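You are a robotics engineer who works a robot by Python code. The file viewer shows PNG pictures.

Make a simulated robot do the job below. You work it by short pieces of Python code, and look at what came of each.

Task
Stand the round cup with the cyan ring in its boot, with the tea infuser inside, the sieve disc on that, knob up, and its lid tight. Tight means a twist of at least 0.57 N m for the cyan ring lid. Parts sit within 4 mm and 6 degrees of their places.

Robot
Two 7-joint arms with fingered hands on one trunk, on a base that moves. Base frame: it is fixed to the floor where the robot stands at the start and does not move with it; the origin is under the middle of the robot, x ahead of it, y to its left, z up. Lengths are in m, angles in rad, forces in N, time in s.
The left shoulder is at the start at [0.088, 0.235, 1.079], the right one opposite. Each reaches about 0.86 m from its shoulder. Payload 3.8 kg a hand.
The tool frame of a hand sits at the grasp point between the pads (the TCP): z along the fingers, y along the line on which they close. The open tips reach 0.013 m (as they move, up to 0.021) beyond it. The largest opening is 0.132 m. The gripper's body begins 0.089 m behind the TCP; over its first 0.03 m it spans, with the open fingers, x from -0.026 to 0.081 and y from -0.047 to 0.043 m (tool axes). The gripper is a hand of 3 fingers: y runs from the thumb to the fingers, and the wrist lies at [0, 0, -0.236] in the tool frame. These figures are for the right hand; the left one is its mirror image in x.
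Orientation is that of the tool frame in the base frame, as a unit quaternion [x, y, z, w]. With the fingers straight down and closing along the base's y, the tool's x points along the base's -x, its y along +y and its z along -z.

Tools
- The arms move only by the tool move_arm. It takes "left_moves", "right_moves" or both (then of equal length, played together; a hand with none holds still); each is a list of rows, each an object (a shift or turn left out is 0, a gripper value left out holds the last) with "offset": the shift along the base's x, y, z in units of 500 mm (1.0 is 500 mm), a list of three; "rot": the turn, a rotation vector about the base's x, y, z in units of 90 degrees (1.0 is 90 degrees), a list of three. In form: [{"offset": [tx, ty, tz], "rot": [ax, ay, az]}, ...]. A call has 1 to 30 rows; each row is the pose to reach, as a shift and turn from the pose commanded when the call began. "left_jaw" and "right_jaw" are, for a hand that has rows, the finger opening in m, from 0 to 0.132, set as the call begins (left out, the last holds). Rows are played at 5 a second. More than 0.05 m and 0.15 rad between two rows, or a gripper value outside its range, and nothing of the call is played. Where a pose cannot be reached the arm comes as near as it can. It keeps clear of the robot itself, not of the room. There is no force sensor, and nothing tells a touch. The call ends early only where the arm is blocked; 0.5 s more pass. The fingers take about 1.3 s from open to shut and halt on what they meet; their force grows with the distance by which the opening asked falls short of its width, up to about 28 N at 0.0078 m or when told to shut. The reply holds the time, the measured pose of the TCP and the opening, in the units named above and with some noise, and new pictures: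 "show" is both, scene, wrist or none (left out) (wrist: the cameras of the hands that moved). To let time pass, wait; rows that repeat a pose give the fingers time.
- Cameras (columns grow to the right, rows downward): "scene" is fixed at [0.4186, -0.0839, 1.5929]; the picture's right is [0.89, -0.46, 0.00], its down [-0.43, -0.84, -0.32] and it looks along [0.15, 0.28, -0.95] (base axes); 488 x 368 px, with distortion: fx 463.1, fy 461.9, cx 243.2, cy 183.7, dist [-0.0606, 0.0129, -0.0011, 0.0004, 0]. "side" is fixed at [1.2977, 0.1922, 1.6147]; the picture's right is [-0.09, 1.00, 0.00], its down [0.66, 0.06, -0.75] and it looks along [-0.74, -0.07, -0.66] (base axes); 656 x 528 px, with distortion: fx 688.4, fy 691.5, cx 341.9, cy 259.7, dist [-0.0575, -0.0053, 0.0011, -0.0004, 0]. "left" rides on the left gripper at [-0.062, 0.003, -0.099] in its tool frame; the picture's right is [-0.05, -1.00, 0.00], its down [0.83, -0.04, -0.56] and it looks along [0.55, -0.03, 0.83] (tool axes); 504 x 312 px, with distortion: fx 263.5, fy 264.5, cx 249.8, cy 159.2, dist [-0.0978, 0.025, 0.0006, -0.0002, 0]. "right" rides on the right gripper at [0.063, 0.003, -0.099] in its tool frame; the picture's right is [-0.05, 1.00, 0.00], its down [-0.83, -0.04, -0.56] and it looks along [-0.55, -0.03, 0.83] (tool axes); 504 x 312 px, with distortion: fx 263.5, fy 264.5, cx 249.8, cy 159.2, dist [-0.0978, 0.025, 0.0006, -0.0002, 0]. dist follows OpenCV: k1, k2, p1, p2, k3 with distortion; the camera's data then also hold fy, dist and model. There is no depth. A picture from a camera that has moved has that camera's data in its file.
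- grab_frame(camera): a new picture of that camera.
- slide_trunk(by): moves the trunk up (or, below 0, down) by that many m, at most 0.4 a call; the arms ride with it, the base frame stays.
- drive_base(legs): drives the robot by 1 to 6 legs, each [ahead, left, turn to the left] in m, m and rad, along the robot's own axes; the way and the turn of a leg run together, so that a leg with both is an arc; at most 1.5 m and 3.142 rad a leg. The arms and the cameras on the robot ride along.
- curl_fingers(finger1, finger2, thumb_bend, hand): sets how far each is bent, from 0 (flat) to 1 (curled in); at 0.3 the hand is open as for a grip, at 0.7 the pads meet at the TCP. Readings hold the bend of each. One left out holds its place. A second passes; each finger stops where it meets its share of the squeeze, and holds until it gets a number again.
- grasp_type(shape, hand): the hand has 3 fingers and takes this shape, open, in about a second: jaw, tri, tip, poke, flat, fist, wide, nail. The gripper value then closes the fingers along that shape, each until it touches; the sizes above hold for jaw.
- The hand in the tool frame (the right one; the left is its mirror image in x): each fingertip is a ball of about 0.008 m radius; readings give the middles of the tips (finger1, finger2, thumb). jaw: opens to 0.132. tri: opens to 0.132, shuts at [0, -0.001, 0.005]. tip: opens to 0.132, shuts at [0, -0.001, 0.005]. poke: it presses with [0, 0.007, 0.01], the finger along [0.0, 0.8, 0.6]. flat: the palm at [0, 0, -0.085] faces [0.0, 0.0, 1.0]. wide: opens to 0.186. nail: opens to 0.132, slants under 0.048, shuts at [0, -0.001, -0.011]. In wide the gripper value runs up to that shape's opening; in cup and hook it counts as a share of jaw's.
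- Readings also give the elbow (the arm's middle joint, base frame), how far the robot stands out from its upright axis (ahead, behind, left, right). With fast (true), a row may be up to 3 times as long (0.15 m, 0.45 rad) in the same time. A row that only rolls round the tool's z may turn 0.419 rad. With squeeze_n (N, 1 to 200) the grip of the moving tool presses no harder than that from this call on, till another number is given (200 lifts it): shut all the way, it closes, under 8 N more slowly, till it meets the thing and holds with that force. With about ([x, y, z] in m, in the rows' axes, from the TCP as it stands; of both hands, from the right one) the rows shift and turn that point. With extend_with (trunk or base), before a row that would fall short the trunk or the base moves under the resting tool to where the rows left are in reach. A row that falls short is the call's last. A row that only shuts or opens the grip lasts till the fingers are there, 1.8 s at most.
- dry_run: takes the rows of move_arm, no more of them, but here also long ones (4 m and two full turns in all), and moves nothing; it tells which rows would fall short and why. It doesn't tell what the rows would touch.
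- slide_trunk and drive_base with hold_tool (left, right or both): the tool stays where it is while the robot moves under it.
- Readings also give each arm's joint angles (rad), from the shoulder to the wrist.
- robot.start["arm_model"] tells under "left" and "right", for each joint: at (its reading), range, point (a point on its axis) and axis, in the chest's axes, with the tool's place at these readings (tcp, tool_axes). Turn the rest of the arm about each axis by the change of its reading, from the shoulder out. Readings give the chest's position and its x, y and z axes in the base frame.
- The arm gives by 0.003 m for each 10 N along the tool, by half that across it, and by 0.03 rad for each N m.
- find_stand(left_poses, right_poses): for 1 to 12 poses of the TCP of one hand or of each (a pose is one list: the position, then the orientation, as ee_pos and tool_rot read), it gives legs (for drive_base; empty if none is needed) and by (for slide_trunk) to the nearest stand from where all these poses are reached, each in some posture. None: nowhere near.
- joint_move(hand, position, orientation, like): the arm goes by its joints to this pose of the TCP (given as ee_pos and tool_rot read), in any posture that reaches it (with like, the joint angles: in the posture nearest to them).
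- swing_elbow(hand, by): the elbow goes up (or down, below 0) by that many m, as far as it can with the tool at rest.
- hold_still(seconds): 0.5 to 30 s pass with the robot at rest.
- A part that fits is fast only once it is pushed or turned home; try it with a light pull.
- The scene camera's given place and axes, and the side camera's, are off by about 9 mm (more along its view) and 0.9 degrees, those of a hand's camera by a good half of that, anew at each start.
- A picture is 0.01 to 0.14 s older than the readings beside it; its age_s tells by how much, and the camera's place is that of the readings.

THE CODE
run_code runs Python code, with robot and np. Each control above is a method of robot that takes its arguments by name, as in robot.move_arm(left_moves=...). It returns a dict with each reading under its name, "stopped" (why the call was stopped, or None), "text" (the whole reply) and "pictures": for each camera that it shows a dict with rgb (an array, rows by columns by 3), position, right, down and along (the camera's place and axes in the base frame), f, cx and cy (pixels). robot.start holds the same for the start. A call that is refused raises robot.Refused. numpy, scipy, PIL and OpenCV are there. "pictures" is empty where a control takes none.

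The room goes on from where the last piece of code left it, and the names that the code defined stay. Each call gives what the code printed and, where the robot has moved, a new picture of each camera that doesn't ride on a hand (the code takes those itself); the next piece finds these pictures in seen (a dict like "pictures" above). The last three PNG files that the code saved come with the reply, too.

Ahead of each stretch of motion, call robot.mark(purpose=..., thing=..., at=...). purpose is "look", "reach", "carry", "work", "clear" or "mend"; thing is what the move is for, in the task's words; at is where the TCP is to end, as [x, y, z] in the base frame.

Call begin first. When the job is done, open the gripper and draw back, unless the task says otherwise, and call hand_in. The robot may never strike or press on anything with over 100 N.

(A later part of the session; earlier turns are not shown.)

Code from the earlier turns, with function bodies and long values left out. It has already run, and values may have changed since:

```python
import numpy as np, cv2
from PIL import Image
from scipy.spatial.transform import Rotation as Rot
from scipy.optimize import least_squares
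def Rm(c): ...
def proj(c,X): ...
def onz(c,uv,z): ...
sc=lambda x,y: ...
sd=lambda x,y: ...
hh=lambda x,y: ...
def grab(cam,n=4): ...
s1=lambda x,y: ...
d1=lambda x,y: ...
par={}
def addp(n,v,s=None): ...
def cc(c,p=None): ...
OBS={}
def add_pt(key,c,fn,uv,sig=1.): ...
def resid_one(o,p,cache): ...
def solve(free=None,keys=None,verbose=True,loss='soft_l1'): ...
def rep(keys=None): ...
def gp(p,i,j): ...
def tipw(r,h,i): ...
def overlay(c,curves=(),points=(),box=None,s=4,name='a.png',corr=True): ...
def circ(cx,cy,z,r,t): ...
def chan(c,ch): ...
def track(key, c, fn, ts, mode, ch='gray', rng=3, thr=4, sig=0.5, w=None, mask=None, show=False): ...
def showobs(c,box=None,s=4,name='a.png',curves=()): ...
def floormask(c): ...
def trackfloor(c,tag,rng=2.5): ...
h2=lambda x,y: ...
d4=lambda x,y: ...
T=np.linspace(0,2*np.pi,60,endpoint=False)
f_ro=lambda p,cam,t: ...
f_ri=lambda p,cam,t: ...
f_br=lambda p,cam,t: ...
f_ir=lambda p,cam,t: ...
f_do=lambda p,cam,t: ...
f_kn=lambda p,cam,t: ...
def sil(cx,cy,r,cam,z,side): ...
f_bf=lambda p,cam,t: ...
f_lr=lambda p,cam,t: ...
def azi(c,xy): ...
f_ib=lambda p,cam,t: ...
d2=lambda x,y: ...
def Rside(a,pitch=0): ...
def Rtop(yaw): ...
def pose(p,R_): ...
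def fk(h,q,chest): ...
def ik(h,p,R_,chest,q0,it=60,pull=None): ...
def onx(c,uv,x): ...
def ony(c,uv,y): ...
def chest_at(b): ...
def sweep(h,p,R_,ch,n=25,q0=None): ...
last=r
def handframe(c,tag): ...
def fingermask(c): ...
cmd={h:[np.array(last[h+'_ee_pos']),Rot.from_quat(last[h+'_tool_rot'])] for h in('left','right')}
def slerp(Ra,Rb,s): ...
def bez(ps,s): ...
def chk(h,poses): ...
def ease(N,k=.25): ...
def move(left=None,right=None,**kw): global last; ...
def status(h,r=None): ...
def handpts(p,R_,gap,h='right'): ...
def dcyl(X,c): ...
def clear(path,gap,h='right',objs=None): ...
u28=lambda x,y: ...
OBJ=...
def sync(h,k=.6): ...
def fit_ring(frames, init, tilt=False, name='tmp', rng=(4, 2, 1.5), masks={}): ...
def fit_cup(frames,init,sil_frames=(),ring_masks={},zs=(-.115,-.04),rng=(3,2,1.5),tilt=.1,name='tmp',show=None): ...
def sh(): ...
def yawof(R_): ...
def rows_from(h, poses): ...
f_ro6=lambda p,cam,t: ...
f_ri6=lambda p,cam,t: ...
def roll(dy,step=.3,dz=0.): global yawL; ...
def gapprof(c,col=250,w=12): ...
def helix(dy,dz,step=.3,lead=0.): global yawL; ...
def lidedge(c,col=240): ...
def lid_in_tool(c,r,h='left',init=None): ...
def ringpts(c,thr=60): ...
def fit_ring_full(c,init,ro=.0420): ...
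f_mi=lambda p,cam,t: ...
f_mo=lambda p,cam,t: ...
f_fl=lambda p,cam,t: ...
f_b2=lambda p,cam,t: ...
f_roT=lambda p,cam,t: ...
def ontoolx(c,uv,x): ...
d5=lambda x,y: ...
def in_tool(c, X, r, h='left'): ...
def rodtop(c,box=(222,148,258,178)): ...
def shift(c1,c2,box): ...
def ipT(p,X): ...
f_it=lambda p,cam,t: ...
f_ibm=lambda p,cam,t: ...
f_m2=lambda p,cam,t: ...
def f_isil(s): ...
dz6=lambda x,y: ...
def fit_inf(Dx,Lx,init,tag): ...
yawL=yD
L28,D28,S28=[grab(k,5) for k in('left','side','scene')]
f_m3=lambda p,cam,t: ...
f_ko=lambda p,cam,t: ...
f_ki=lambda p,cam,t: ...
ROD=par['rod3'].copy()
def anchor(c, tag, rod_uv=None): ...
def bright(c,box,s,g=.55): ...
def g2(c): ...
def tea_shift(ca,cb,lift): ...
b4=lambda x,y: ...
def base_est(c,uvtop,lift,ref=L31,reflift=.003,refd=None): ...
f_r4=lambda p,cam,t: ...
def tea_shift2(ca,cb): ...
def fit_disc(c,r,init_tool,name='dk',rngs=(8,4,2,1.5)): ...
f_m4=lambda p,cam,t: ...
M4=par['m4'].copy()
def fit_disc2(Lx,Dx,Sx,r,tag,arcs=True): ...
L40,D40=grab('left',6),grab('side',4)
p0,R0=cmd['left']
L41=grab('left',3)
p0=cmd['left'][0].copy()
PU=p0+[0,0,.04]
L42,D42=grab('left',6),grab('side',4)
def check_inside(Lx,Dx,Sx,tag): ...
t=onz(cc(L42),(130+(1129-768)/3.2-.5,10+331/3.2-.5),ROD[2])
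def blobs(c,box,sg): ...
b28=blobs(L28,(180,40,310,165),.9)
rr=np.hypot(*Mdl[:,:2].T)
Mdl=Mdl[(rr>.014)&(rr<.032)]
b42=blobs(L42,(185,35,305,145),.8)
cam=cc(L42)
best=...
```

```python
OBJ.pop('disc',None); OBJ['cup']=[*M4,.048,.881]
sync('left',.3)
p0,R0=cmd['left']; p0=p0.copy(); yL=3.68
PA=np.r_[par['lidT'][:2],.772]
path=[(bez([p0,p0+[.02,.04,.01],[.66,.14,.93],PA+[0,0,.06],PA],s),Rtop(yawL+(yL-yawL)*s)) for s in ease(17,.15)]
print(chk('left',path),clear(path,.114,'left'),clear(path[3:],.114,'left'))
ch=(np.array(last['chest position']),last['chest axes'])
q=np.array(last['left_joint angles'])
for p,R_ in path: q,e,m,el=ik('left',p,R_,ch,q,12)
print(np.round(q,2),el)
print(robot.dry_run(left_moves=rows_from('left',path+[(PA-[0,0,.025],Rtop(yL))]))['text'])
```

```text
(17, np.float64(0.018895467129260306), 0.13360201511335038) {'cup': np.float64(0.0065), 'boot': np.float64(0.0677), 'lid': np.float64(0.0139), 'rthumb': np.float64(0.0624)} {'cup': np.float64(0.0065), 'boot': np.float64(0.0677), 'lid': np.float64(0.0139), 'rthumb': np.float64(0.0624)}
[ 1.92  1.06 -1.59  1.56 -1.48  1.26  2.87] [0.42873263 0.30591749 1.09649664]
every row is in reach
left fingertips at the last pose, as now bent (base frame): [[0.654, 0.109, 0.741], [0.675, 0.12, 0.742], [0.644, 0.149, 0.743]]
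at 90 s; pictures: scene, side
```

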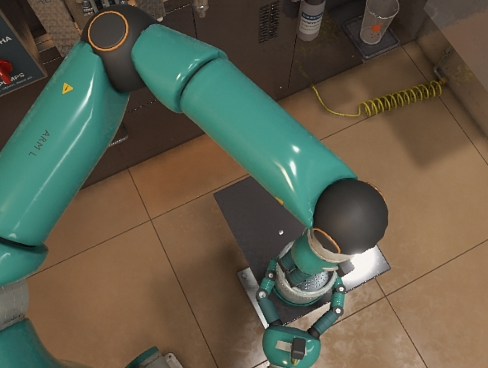

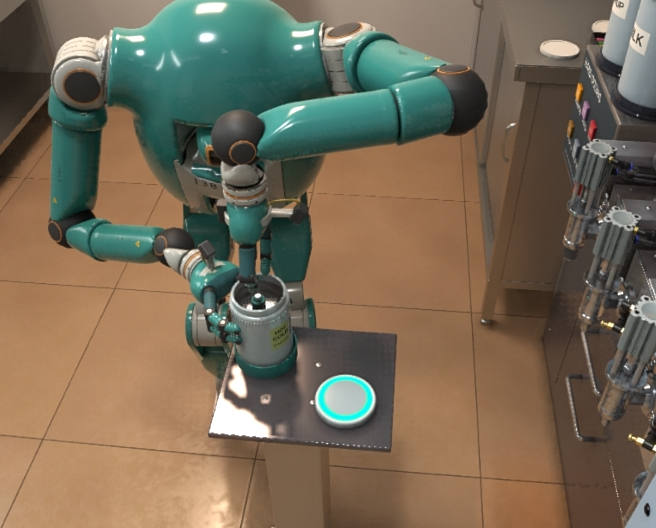

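```python
path=[(bez([p0,p0+[.02,.04,.015],[.68,.16,.96],PA+[.003,.004,.07],PA],s),Rtop(yawL+(yL-yawL)*s)) for s in ease(17,.15)]
print(chk('left',path),clear(path,.114,'left'))
robot.mark(purpose='reach',thing='cyan ring lid',at=[float(v) for v in PA])
r=move(left=path,left_jaw=.114,squeeze_n=200); yawL=yL
print(last['left_fingertips'])
L43,S43,D43=grab('left',5),grab('scene',6),grab('side',6); r43=last; handframe(L43,'left43')
v,e=fit_ring_full(L43,par['lidT']); print(np.round(v,4),e,'in tool',in_tool(L43,v[:3],r43))
addp('m5',M4,.005); f_m5=lambda p,cam,t:circ(*p['m5'],p['mouth'][2],p['mouth'][3],t)
for k,c in(('S43',S43),('D43',D43)): track(('m5',k),c,f_m5,T,'up','gray',rng=2,thr=10)
solve(['m5'],[k for k in OBS if k[0]=='m5']); rep([k for k in OBS if k[0]=='m5'])
overlay(L43,[f_roT(par,None,T)],[(tipw(last,'left',i),.008) for i in range(3)],None,2.5,'a.png');showobs(S43,(260,220,360,320),8,'b.png',[circ(M4[0]+.0021,M4[1]-.0013,.8669,.0109,T[::2])]);
```

```text
(17, np.float64(0.020913581507902474), 0.13360201511335038) {'cup': np.float64(0.0244), 'boot': np.float64(0.071), 'lid': np.float64(0.0139), 'rthumb': np.float64(0.0634)}
stopped: None t 93.3
left pos [0.6555 0.132  0.771 ] err mm [ 0.9  1.  -1. ] rot err [0.0058 0.0016 0.0001] gap 0.112 q [1.916, 1.054, -1.59, 1.559, -1.484, 1.269, 2.869] elbow [0.4279, 0.3054, 1.0961]
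right pos [ 0.5658 -0.0149  0.8252] err mm [-0.3  0.3  2.1] rot err [0.003  0.0043 0.0008] gap 0.0792 q [0.508, 0.394, -0.721, 2.147, -0.41, -0.428, 2.238] elbow [0.2859, -0.4591, 0.7551]
[[-0.012, 0.0653, 0.0049], [0.0122, 0.0652, 0.0049], [-0.0001, -0.0659, 0.0037]]
[0.6555 0.1319 0.7486 0.     0.0016] 0.14533470332633897 in tool [-0.00004486  0.00022893  0.02242742]
m5 [ 0.5674 -0.0112] +- [0.0003 0.0002]
('m5', 'S43') 60 mean -0.22 rms 0.33
('m5', 'D43') 55 mean 0.12 rms 0.33
at 93 s; pictures: scene, side, a.png, b.png
```

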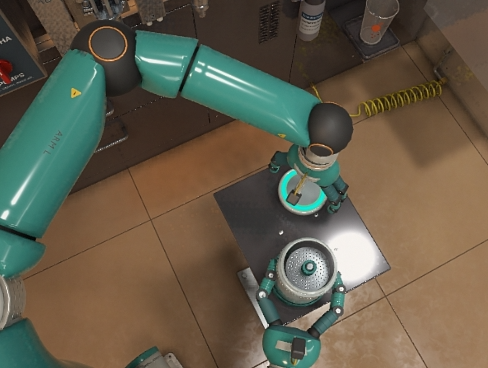

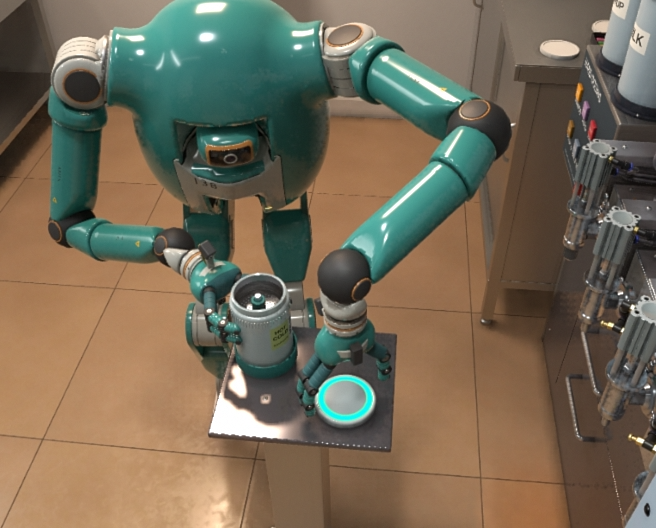

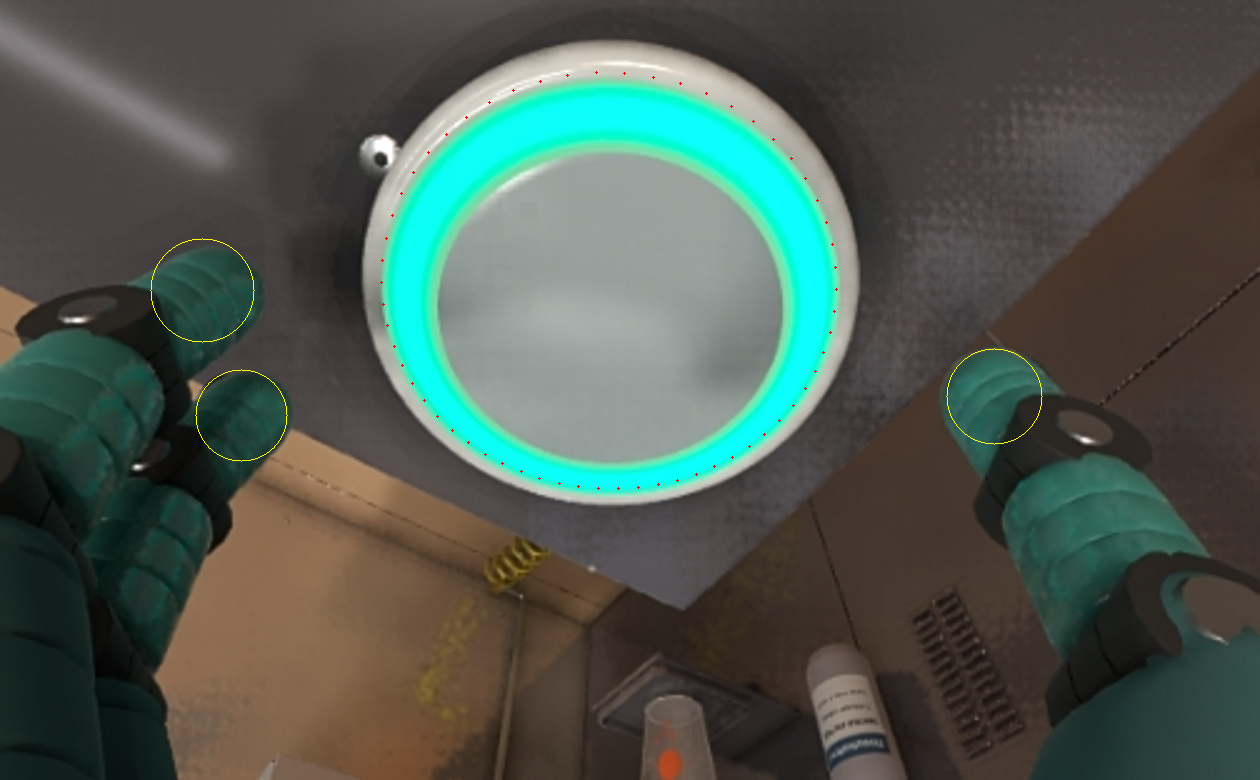

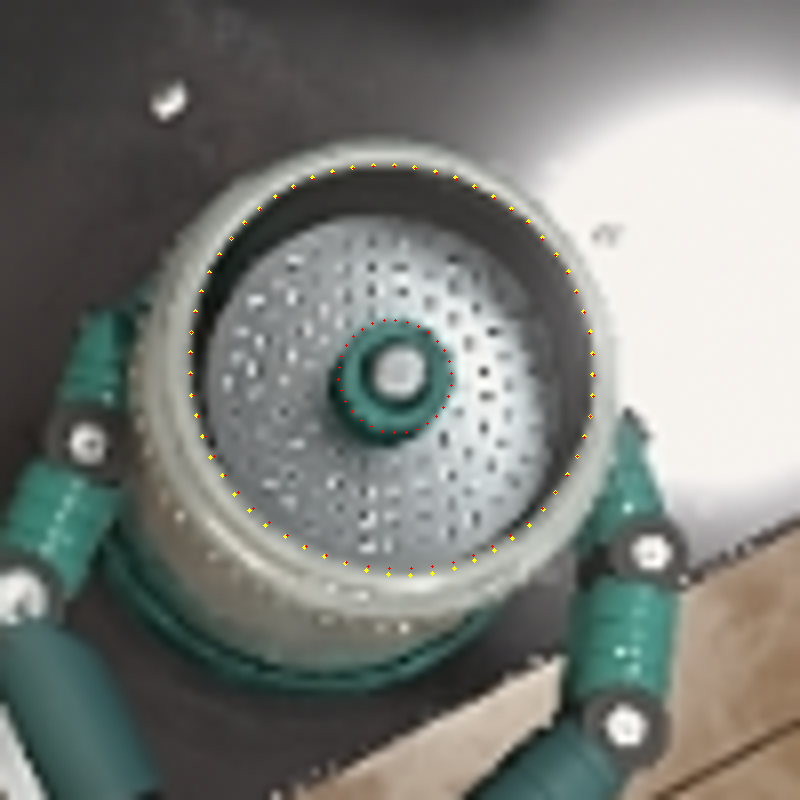

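```python
cl=grab('left',4); cr=grab('right',4); cs=grab('side',4); csc=grab('scene',4)
Image.fromarray(np.hstack([cl['rgb'],cr['rgb']])).resize((1512,468),Image.BICUBIC).save('a.png')
Image.fromarray(cs['rgb']).resize((1312,1056),Image.BICUBIC).save('b.png')
Image.fromarray(csc['rgb']).resize((976,736),Image.BICUBIC).save('c.png')
v,e=fit_ring_full(cl,[0.6555,0.1319,0.7485]); print(v,e,in_tool(cl,v[:3],last))
print(OBJ)
```

```text
[ 0.65556009  0.13202007  0.748438   -0.00220623 -0.0006199 ] 0.14101951672887783 [0.00002587 0.00014408 0.02256162]
{'cup': [np.float64(0.5673404109809018), np.float64(-0.011024941966405168), 0.048, 0.881], 'boot': [np.float64(0.5655536006769388), np.float64(-0.010719691801573868), 0.053, 0.763], 'lid': [np.float64(0.654643714389868), np.float64(0.13048965383251648), 0.048, 0.75], 'rthumb': [0.515, 0.012, 0.025, 0.84]}
at 93 s; pictures: a.png, b.png, c.png
```

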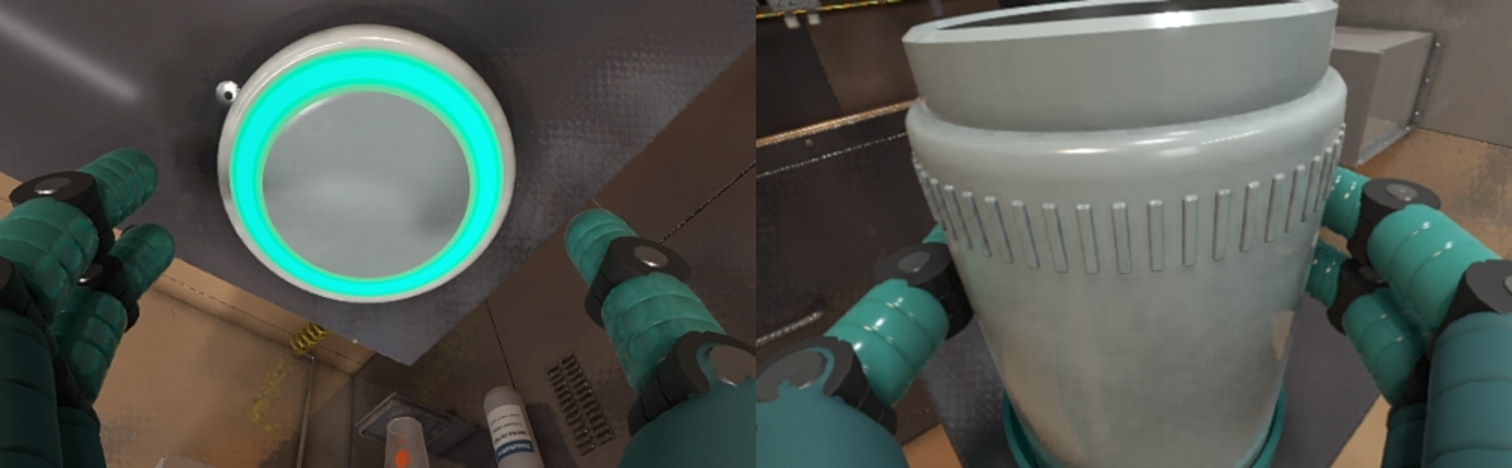

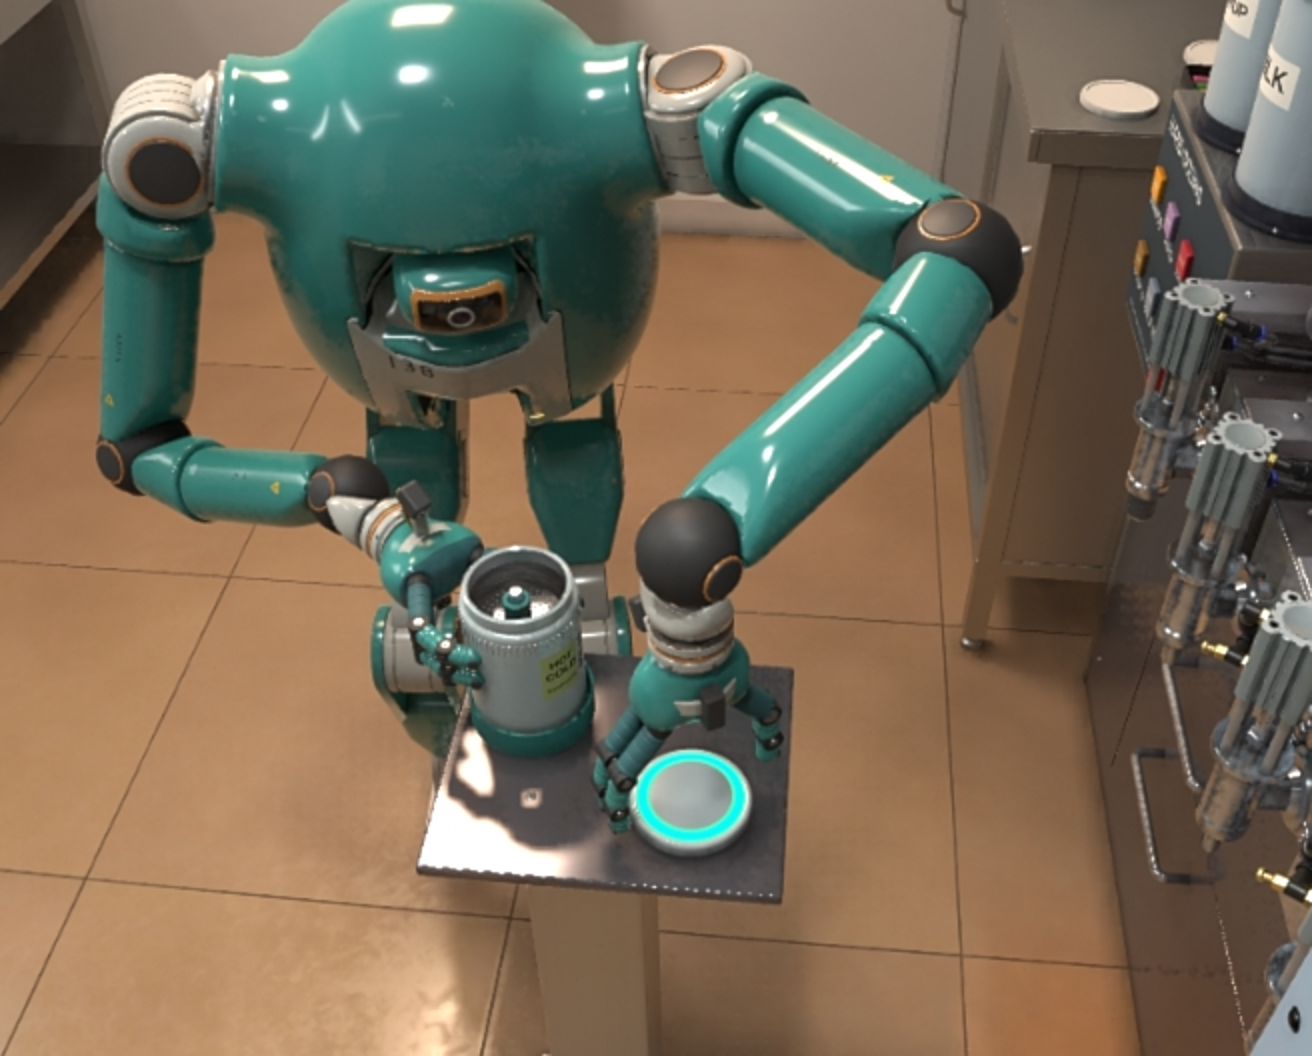

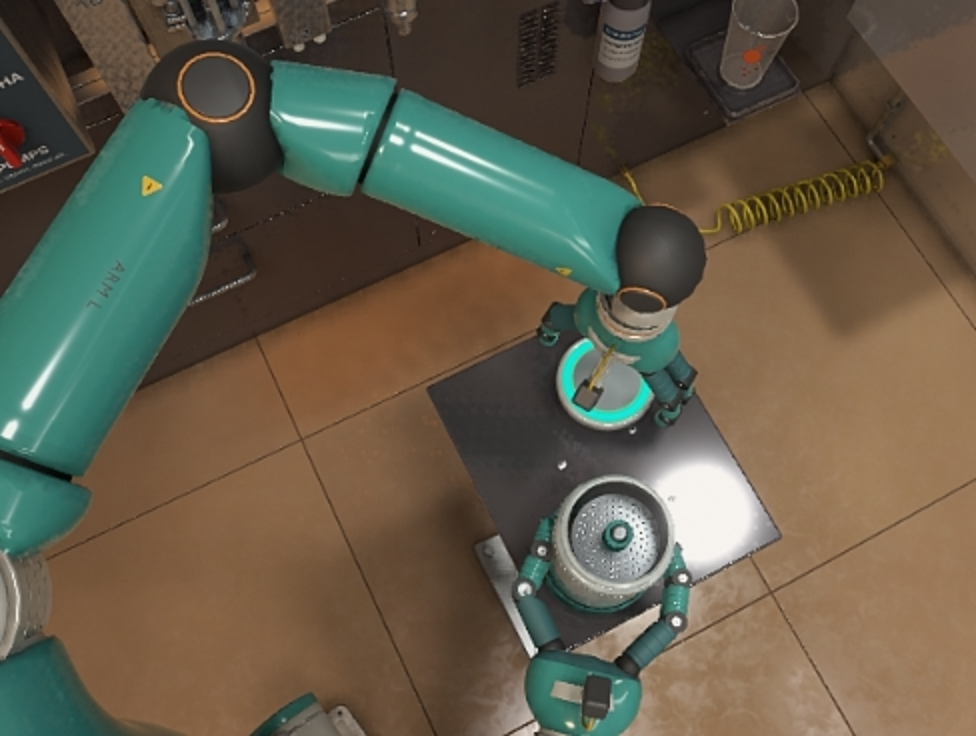

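```python
p0=cmd['left'][0].copy()
tgt=p0+[0,0,-0.0236]
robot.mark(purpose='reach',thing='cyan ring lid',at=[round(float(x),4) for x in tgt])
r=move(left=[(p0+(tgt-p0)*s,Rtop(yawL)) for s in (.4,.75,1.)])
cl1=grab('left',4); v,e=fit_ring_full(cl1,[0.6555,0.1319,0.7485]); print(v,e,in_tool(cl1,v[:3],last)); print(last['left_fingertips'])
```

```text
stopped: None t 94.3
left pos [0.6547 0.1307 0.7478] err mm [ 0.1 -0.3 -0.6] rot err [ 0.0033  0.003  -0.0038] gap 0.112 q [1.878, 1.033, -1.599, 1.541, -1.511, 1.232, 2.866] elbow [0.4327, 0.3028, 1.0808]
right pos [ 0.5658 -0.0149  0.8252] err mm [-0.3  0.3  2.1] rot err [ 0.0056  0.0055 -0.0018] gap 0.0792 q [0.508, 0.394, -0.721, 2.147, -0.41, -0.428, 2.238] elbow [0.2859, -0.4591, 0.7551]
[ 0.65538477  0.13254972  0.7485104  -0.00437081  0.00255589] 0.12714794477213526 [ 0.00153105 -0.00124583 -0.00070627]
[[-0.012, 0.0653, 0.0049], [0.0122, 0.0652, 0.0049], [-0.0001, -0.0659, 0.0037]]
at 94 s; pictures: scene, side
```

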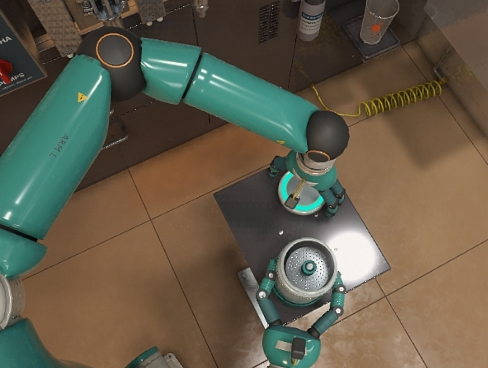

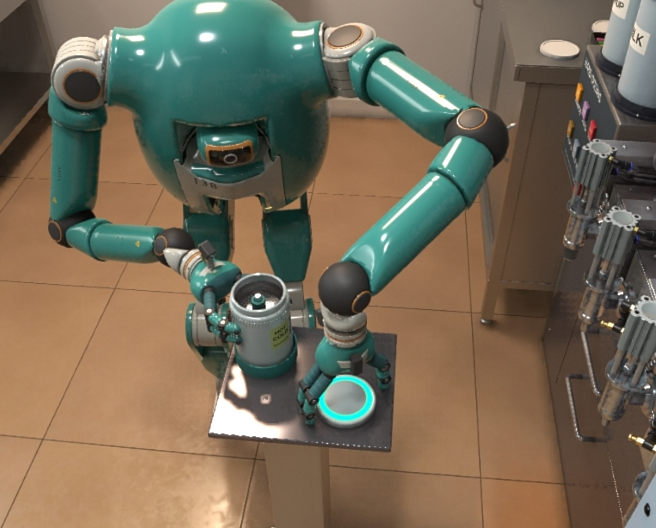

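```python
tgt=cmd['left'][0]+[0.0006,0.0014,-0.0007]
r=move(left=[(tgt,Rtop(yawL))]*4,left_jaw=0.0)
cl2=grab('left',4); v,e=fit_ring_full(cl2,[0.6555,0.1319,0.7485]); print(v,e,in_tool(cl2,v[:3],last)); print(last['left_fingertips'], last['left_bend'])
Image.fromarray(cl2['rgb']).resize((1008,624),Image.BICUBIC).save('a.png')
```

```text
stopped: None t 95.5
left pos [0.6552 0.1324 0.7467] err mm [-0.  0. -1.] rot err [ 0.0033  0.003  -0.0038] gap 0.0899 q [1.876, 1.033, -1.599, 1.539, -1.511, 1.23, 2.864] elbow [0.4327, 0.3028, 1.0808]
right pos [ 0.5658 -0.0149  0.8252] err mm [-0.3  0.3  2.1] rot err [ 0.0043  0.0049 -0.0005] gap 0.0792 q [0.508, 0.394, -0.721, 2.147, -0.41, -0.428, 2.238] elbow [0.2859, -0.4591, 0.7551]
[ 0.65285463  0.13386725  0.74815646 -0.00194986  0.00022363] 0.12862563276667086 [-0.0012718  -0.00246387 -0.00144456]
[[-0.0125, 0.0514, 0.004], [0.0127, 0.0502, 0.0051], [-0.0001, -0.0555, 0.004]] [0.44, 0.44, 0.41]
at 95 s; pictures: scene, side, a.png
```

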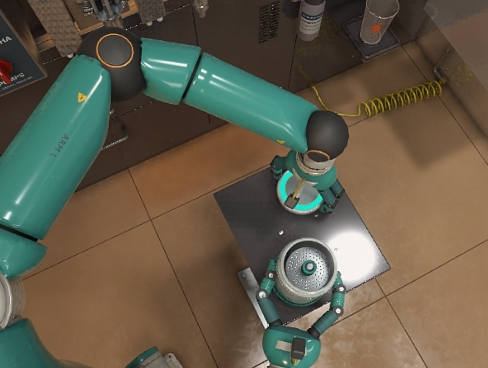

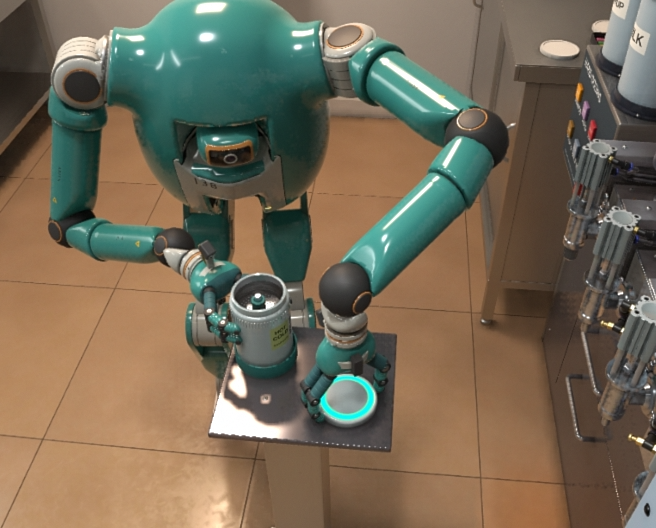

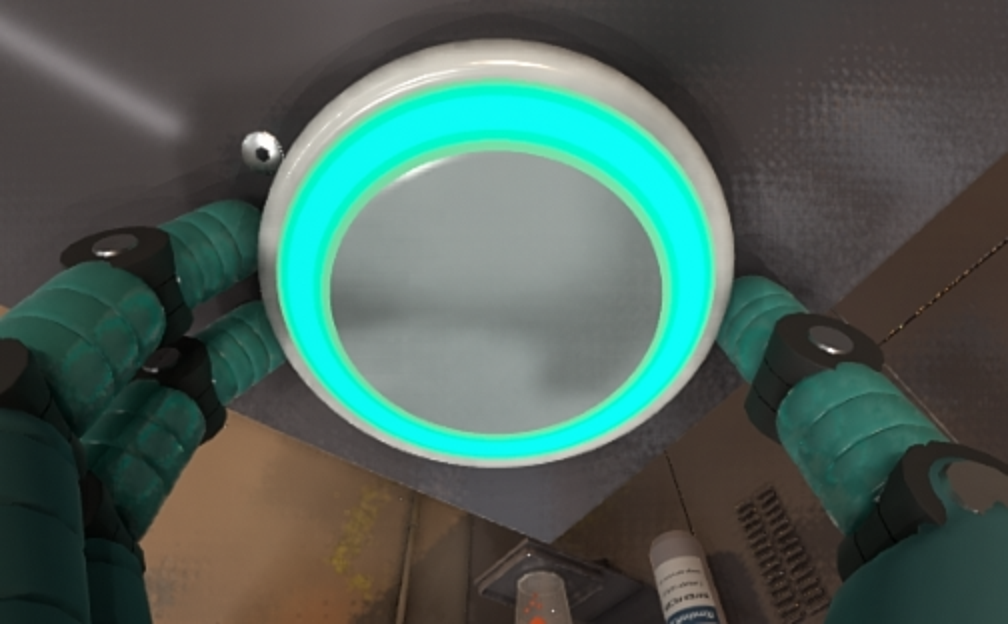

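```python
offL=np.array([-0.0013,-0.0025,-0.0014])
mouth=np.array([0.5674,-0.0112])
def tcp_for(c,yaw,off=None):
    off=offL if off is None else off
    return np.array(c,float)-Rtop(yaw).apply(off)
p0=cmd['left'][0].copy(); y0=yawL; y1=3.17
p1=tcp_for([*mouth,0.9075],y1)
ctrl=[p0,p0+[0,0,0.12],[p0[0]-.012,p0[1]-.02,0.945],[p1[0]+.02,p1[1]+.035,0.935],p1]
ss=ease(11)
pth=[(bez(ctrl,s),Rtop(y0+(y1-y0)*s)) for s in ss]
for p,R_ in pth: print(np.round(p,4), round(np.linalg.norm(p[:2]-mouth),3))
print(np.round([np.linalg.norm(a[0]-b[0]) for a,b in zip([(p0,0)]+pth[:-1],pth)],3))
dense=[(bez(ctrl,s),Rtop(y0+(y1-y0)*s)) for s in np.linspace(0,1,60)]
print(clear(dense,0.09,'left',['cup','rthumb']))
print(min(max(np.linalg.norm(p[:2]-mouth)-0.097,p[2]-0.014-0.8805) for p,_ in dense))
d=robot.dry_run(left_moves=rows_from('left',pth)); print(d['text'])
```

```text
[0.655  0.1321 0.7691] 0.168
[0.6538 0.13   0.8053] 0.165
[0.6499 0.1236 0.8446] 0.158
[0.6434 0.1127 0.8761] 0.145
[0.6342 0.0973 0.8997] 0.127
[0.6226 0.0778 0.9152] 0.105
[0.6094 0.0555 0.923 ] 0.079
[0.5954 0.0319 0.9238] 0.051
[0.582  0.0091 0.9186] 0.025
[ 0.5728 -0.0066  0.9111] 0.007
[ 0.5688 -0.0137  0.9061] 0.003
[0.021 0.036 0.04  0.034 0.03  0.027 0.027 0.027 0.027 0.02  0.01 ]
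{'cup': np.float64(0.0097), 'rthumb': np.float64(0.0594)}
0.011600000000000055
every row is in reach
left fingertips at the last pose, as now bent (base frame): [[0.559, -0.066, 0.901], [0.582, -0.063, 0.901], [0.567, 0.043, 0.902]]
at 95 s; pictures: scene, side
```

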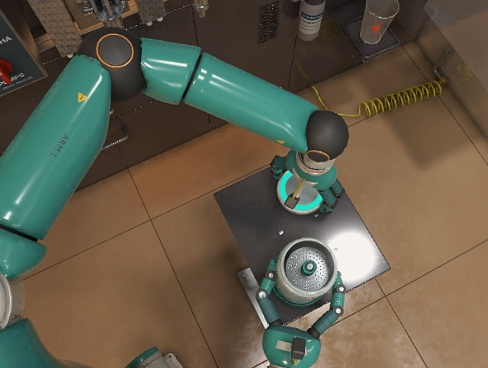

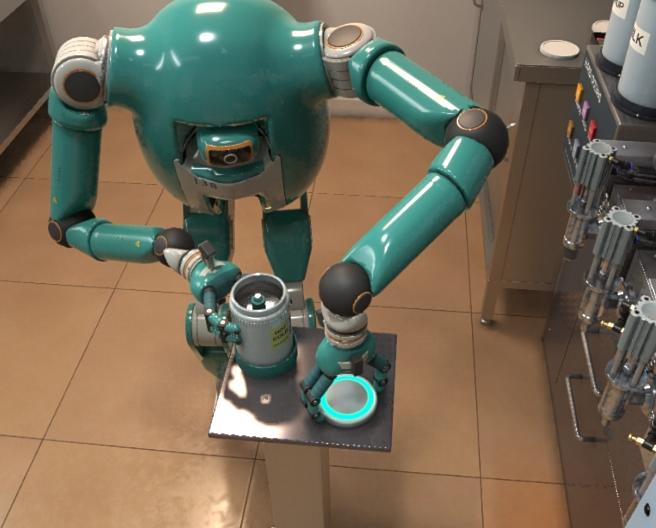

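```python
robot.mark(purpose='carry',thing='cyan ring lid',at=[0.5688,-0.0137,0.888])
r=move(left=pth); yawL=y1
cl3=grab('left',6); cr3=grab('right',4); cs3=grab('side',4)
v,e=fit_ring_full(cl3,[*mouth,0.9075]); print(v,e,in_tool(cl3,v[:3],last)); print(last['left_fingertips'], last['left_bend'])
Image.fromarray(np.hstack([cl3['rgb'],cr3['rgb']])).resize((1512,468),Image.BICUBIC).save('a.png')
```

```text
stopped: None t 98.2
left pos [ 0.5694 -0.013   0.9057] err mm [ 0.6  0.7 -0.4] rot err [-0.      0.002  -0.0004] gap 0.0003 q [2.182, 0.953, -1.457, 1.895, -1.33, 1.464, 2.848] elbow [0.4465, 0.2579, 1.1678]
right pos [ 0.5659 -0.0149  0.8252] err mm [-0.2  0.3  2.1] rot err [ 0.0043  0.0049 -0.0005] gap 0.0792 q [0.504, 0.393, -0.721, 2.142, -0.415, -0.422, 2.241] elbow [0.283, -0.4559, 0.7539]
[ 0.53572386  0.01809116  0.99419094  0.00358703 -0.00109286] 5.226008088148051e-13 [-0.03296944 -0.0320242  -0.0884243 ]
[[-0.0121, 0.0008, 0.003], [0.0123, 0.0015, 0.0037], [-0.0002, -0.001, 0.0008]] [0.73, 0.73, 0.72]
at 98 s; pictures: scene, side, a.png
```

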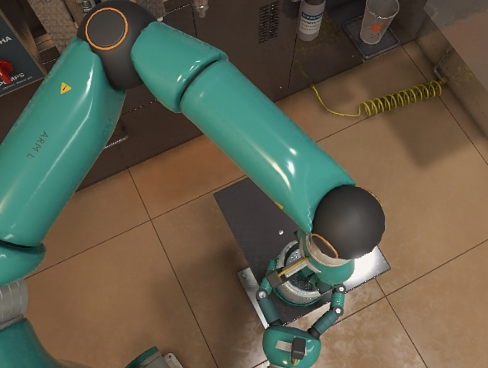

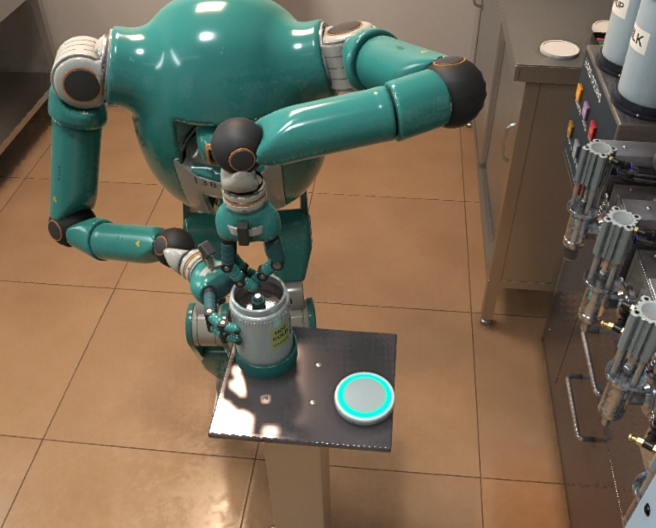

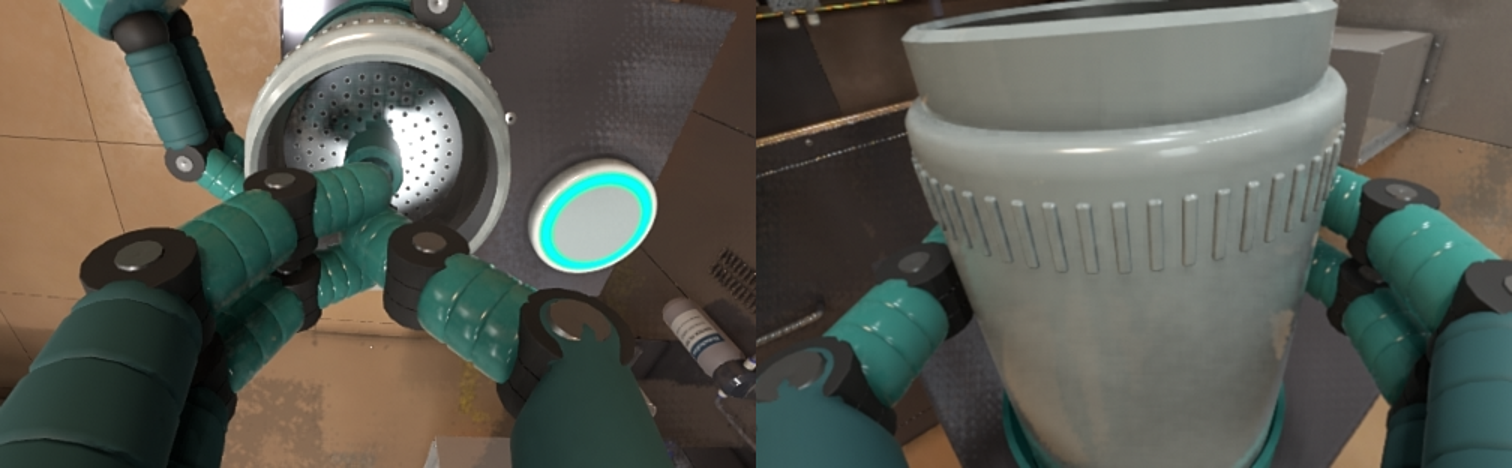

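```python
names=[(k,v.get('name')) for k,v in globals().items() if isinstance(v,dict) and 'rgb' in v]
print(names)
rs=[(k,v['t'],v['left_finger_gap'],v['left_fingertips']) for k,v in globals().items() if isinstance(v,dict) and 'left_finger_gap' in v]
for x in rs: print(x)
Image.fromarray(cl3['rgb']).crop((320,0,504,220)).resize((920,1100),Image.BICUBIC).save('a.png')
Image.fromarray(cs3['rgb']).crop((190,250,420,470)).resize((1150,1100),Image.BICUBIC).save('b.png')
```

```text
[('S', 'scene'), ('D', 'side'), ('L', 'left'), ('R', 'right'), ('c', 'side'), ('R1', 'right'), ('Dc', 'side'), ('L1', 'left'), ('R2', 'right'), ('S2', 'scene'), ('R3', 'right'), ('S3', 'scene'), ('D3', 'side'), ('cs', 'side'), ('S4', 'scene'), ('D4', 'side'), ('L4', 'left'), ('R4', 'right'), ('S4b', 'scene'), ('D4b', 'side'), ('R4b', 'right'), ('S5', 'scene'), ('D5', 'side'), ('L5', 'left'), ('R5', 'right'), ('L6', 'left'), ('D6', 'side'), ('S6', 'scene'), ('L7', 'left'), ('D7', 'side'), ('R7', 'right'), ('L8', 'left'), ('D8', 'side'), ('R8', 'right'), ('L9', 'left'), ('D9', 'side'), ('R9', 'right'), ('L10', 'left'), ('D10', 'side'), ('R10', 'right'), ('L11', 'left'), ('R11', 'right'), ('cam', 'left'), ('D11', 'side'), ('R12', 'right'), ('L13', 'left'), ('R13', 'right'), ('L14', 'left'), ('R14', 'right'), ('D14', 'side'), ('S14', 'scene'), ('L15', 'left'), ('R15', 'right'), ('L16', 'left'), ('R16', 'right'), ('S16', 'scene'), ('D16', 'side'), ('L17', 'left'), ('S17', 'scene'), ('D17', 'side'), ('L18', 'left'), ('L19', 'left'), ('L20', 'left'), ('D20', 'side'), ('L21', 'left'), ('L22', 'left'), ('L23', 'left'), ('S23', 'scene'), ('D23', 'side'), ('R23', 'right'), ('L24', 'left'), ('S24', 'scene'), ('D24', 'side'), ('L25', 'left'), ('D25', 'side'), ('L26', 'left'), ('D26', 'side'), ('S26', 'scene'),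 ('L27', 'left'), ('D27', 'side'), ('S27', 'scene'), ('L28', 'left'), ('D28', 'side'), ('S28', 'scene'), ('L29', 'left'), ('L30', 'left'), ('L31', 'left'), ('c30', 'left'), ('L32', 'left'), ('L33', 'left'), ('D33', 'side'), ('L34', 'left'), ('D34', 'side'), ('L35', 'left'), ('S35', 'scene'), ('D35', 'side'), ('L36', 'left'), ('L37', 'left'), ('D37', 'side'), ('S37', 'scene'), ('L38', 'left'), ('D38', 'side'), ('S38', 'scene'), ('L39', 'left'), ('D39', 'side'), ('L40', 'left'), ('D40', 'side'), ('L41', 'left'), ('L42', 'left'), ('D42', 'side'), ('L43', 'left'), ('S43', 'scene'), ('D43', 'side'), ('cl', 'left'), ('cr', 'right'), ('csc', 'scene'), ('cl1', 'left'), ('cl2', 'left'), ('cl3', 'left'), ('cr3', 'right'), ('cs3', 'side')]
('r', 98.2, 0.0003, [[-0.0121, 0.0008, 0.003], [0.0123, 0.0015, 0.0037], [-0.0002, -0.001, 0.0008]])
('st', 0.0, 0.1316, [[-0.0123, 0.0741, 0.0042], [0.0118, 0.074, 0.0052], [-0.0004, -0.0747, 0.0042]])
('last', 98.2, 0.0003, [[-0.0121, 0.0008, 0.003], [0.0123, 0.0015, 0.0037], [-0.0002, -0.001, 0.0008]])
('r19', 51.3, 0.0004, [[-0.0123, 0.0062, 0.0056], [0.0123, 0.0072, 0.0046], [-0.0002, -0.0107, 0.0042]])
('r20', 51.7, 0.0, [[-0.0123, 0.0062, 0.0056], [0.0119, 0.0054, 0.0052], [0.0, -0.0084, 0.0042]])
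('r21', 52.1, 0.0, [[-0.0125, 0.0084, 0.005], [0.012, 0.0054, 0.0035], [0.0, -0.0084, 0.0042]])
('r23', 57.3, 0.0, [[-0.0125, 0.0084, 0.005], [0.0119, 0.0035, 0.0041], [-0.0003, -0.0069, 0.0033]])
('r24', 58.2, 0.0, [[-0.0125, 0.0084, 0.005], [0.0119, 0.0035, 0.0041], [-0.0003, -0.0069, 0.0033]])
('r26', 62.0, 0.0, [[-0.0125, 0.0084, 0.005], [0.0119, 0.0035, 0.0041], [-0.0003, -0.0069, 0.0033]])
('r27', 64.1, 0.0211, [[-0.0114, 0.0176, 0.005], [0.0127, 0.0192, 0.005], [-0.0003, -0.0191, 0.0047]])
('r28', 67.1, 0.0366, [[-0.0119, 0.0255, 0.0042], [0.0128, 0.0259, 0.0045], [0.0003, -0.0267, 0.0041]])
('r29', 69.7, 0.0128, [[-0.0115, 0.015, 0.0042], [0.0116, 0.0153, 0.0052], [-0.0002, -0.0164, 0.0034]])
('r30', 70.6, 0.0125, [[-0.0115, 0.015, 0.0042], [0.0119, 0.014, 0.0053], [-0.0002, -0.0164, 0.0034]])
('r31', 72.5, 0.0, [[-0.0119, 0.0053, 0.0038], [0.012, 0.0101, 0.0048], [-0.0002, -0.0069, 0.0034]])
('r32', 73.0, 0.0, [[-0.0119, 0.0053, 0.0038], [0.012, 0.0101, 0.0048], [-0.0002, -0.0069, 0.0034]])
('r33', 75.6, 0.0167, [[-0.0128, 0.0168, 0.006], [0.0125, 0.0171, 0.0054], [0.0006, -0.0184, 0.0041]])
('r36', 80.1, 0.0136, [[-0.0123, 0.0138, 0.0049], [0.0117, 0.0126, 0.0048], [0.0001, -0.0174, 0.004]])
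('r37', 83.7, 0.0132, [[-0.0123, 0.0138, 0.0049], [0.0116, 0.0141, 0.0047], [-0.0008, -0.0158, 0.0045]])
('r38', 84.6, 0.0132, [[-0.0123, 0.0138, 0.0049], [0.0116, 0.0141, 0.0047], [-0.0008, -0.0158, 0.0045]])
('r39', 85.5, 0.0132, [[-0.0123, 0.0138, 0.0049], [0.0116, 0.0141, 0.0047], [-0.0008, -0.0158, 0.0045]])
('r40', 86.5, 0.0132, [[-0.0123, 0.0138, 0.0049], [0.0116, 0.0141, 0.0047], [-0.0008, -0.0158, 0.0045]])
('r42', 89.5, 0.0221, [[-0.0128, 0.0198, 0.0066], [0.0115, 0.0197, 0.0047], [0.0005, -0.0209, 0.0042]])
('r43', 93.3, 0.112, [[-0.012, 0.0653, 0.0049], [0.0122, 0.0652, 0.0049], [-0.0001, -0.0659, 0.0037]])
at 98 s; pictures: a.png, b.png
```

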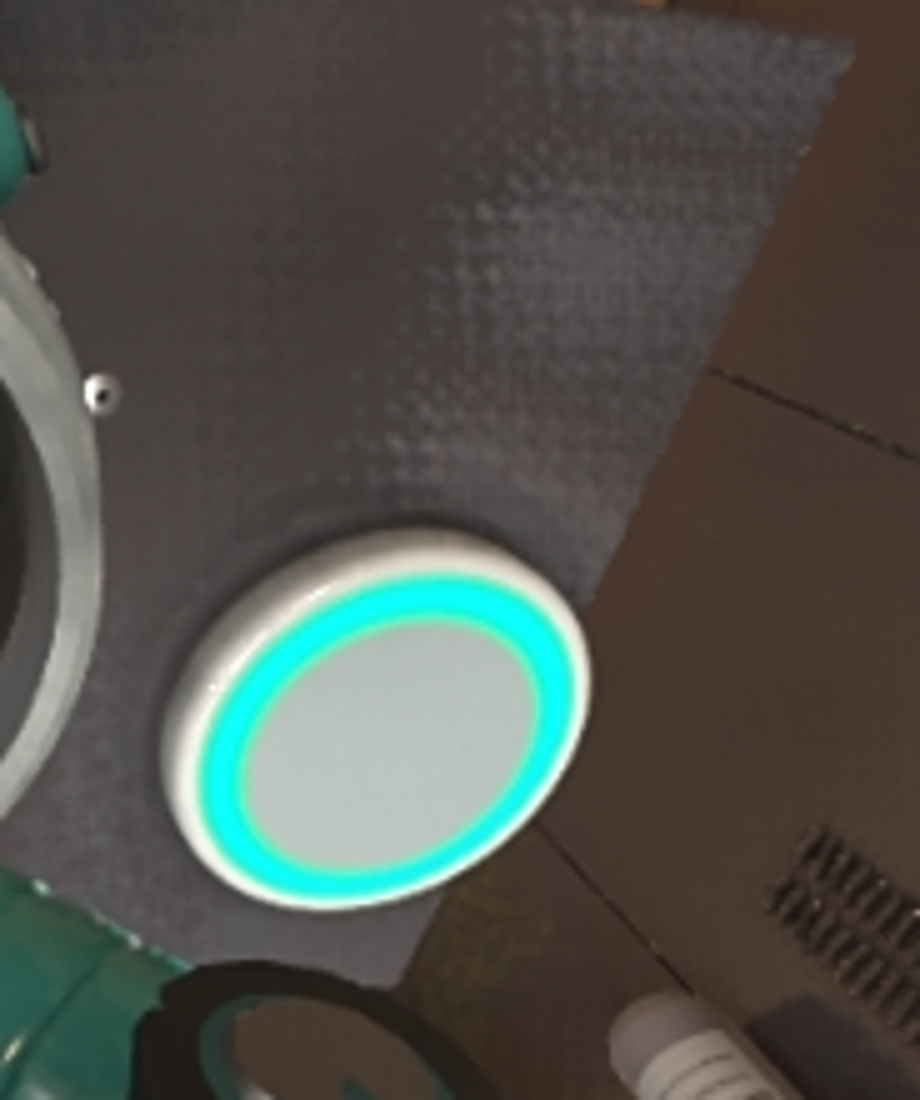

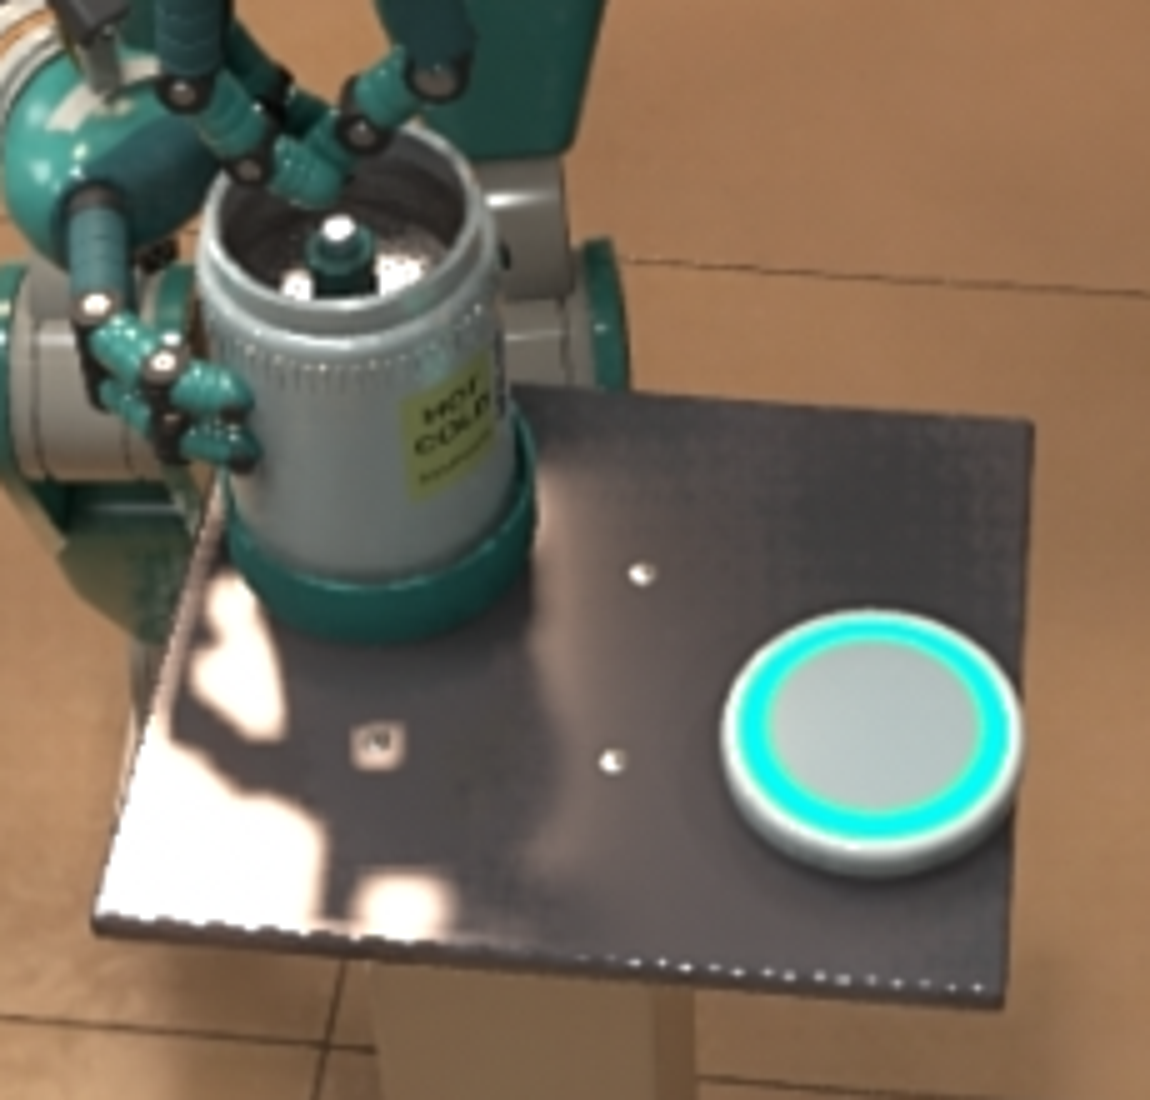

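```python
def tool_of(c,X):
    # tool frame from the picture's nominal camera pose
    Mt=np.array([[-0.05,-1,0],[0.83,-0.04,-0.56],[0.55,-0.03,0.83]]); u,_,vt=np.linalg.svd(Mt); Mt=u@vt
    cam=cc(c); Y=Rm(cam)@(np.array(X)-cam['position'])
    return Y
ref=tool_of(cl2,[0.65285463,0.13386725,0.74815646]); print('cl2 cam coords',ref)
for k in ['L6','L7','L8','L9','L10','L11','L13','L14','L15','L16','cl1','cl2']:
    c=globals()[k]; cam=cc(c); init=cam['position']+Rm(cam).T@ref
    try:
        v,e=fit_ring_full(c,init)
        d=Rm(cc(cl2)).T@(tool_of(c,v[:3])-ref); dt=Rtop(3.68).inv().apply(d)+offL
        print(k,np.round(v,4),round(e,2),'in tool',np.round(dt*1e3,1))
    except Exception as ex: print(k,ex)
v,e=fit_ring_full(cl3,[0.65,0.155,0.7485]); print('now',v,e)
ims=[globals()[k]['rgb'][:170] for k in ['R5','R8','R10','R12','R13','R14']]
Image.fromarray(np.vstack([np.hstack(ims[0:2]),np.hstack(ims[2:4]),np.hstack(ims[4:6])])).resize((1512,765),Image.BICUBIC).save('a.png')
```

```text
cl2 cam coords [-0.00077186 -0.00145935  0.10294422]
L6 [ 0.5674 -0.0109  0.885  -0.0013  0.0029] 0.14 in tool [-0.2 -2.8 29.5]
L7 [ 0.5662 -0.0116  0.8847  0.0004  0.0007] 0.12 in tool [-0.9 -0.7 -0.5]
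L8 [ 0.5666 -0.0122  0.8855  0.0032 -0.0029] 0.13 in tool [-1.  -1.4 -0.6]
L9 [ 0.5667 -0.0104  0.8899 -0.019  -0.0065] 0.13 in tool [-0.7 -1.4 -0.6]
L10 [ 0.567  -0.0102  0.8915 -0.0254 -0.008 ] 0.12 in tool [-0.8 -1.5  0.3]
L11 [ 0.5679 -0.0118  0.8883  0.002   0.0034] 0.6 in tool [ 0.2 -1.4  7.5]
L13 [ 0.5668 -0.012   0.8888 -0.0016 -0.0044] 0.11 in tool [-0.1 -2.  -1.9]
L14 [ 0.5625 -0.0092  0.8945 -0.0001 -0.0186] 0.13 in tool [ 6.  -1.4 -2. ]
L15 [ 0.5613 -0.0103  0.9056  0.006  -0.0063] 0.13 in tool [ 6.  -1.7 -2.3]
L16 [ 0.6544  0.1322  0.7507  0.0076 -0.0039] 0.13 in tool [ 6.  -1.7 -2.2]
cl1 [ 0.6554  0.1325  0.7485 -0.0044  0.0026] 0.13 in tool [-0.2 -0.4 -0.3]
cl2 [ 0.6529  0.1339  0.7482 -0.0019  0.0002] 0.13 in tool [-1.3 -2.5 -1.4]
now [ 0.64681561  0.16004526  0.74831184 -0.01032996  0.0008812 ] 0.303229399076279
at 98 s; pictures: a.png
```

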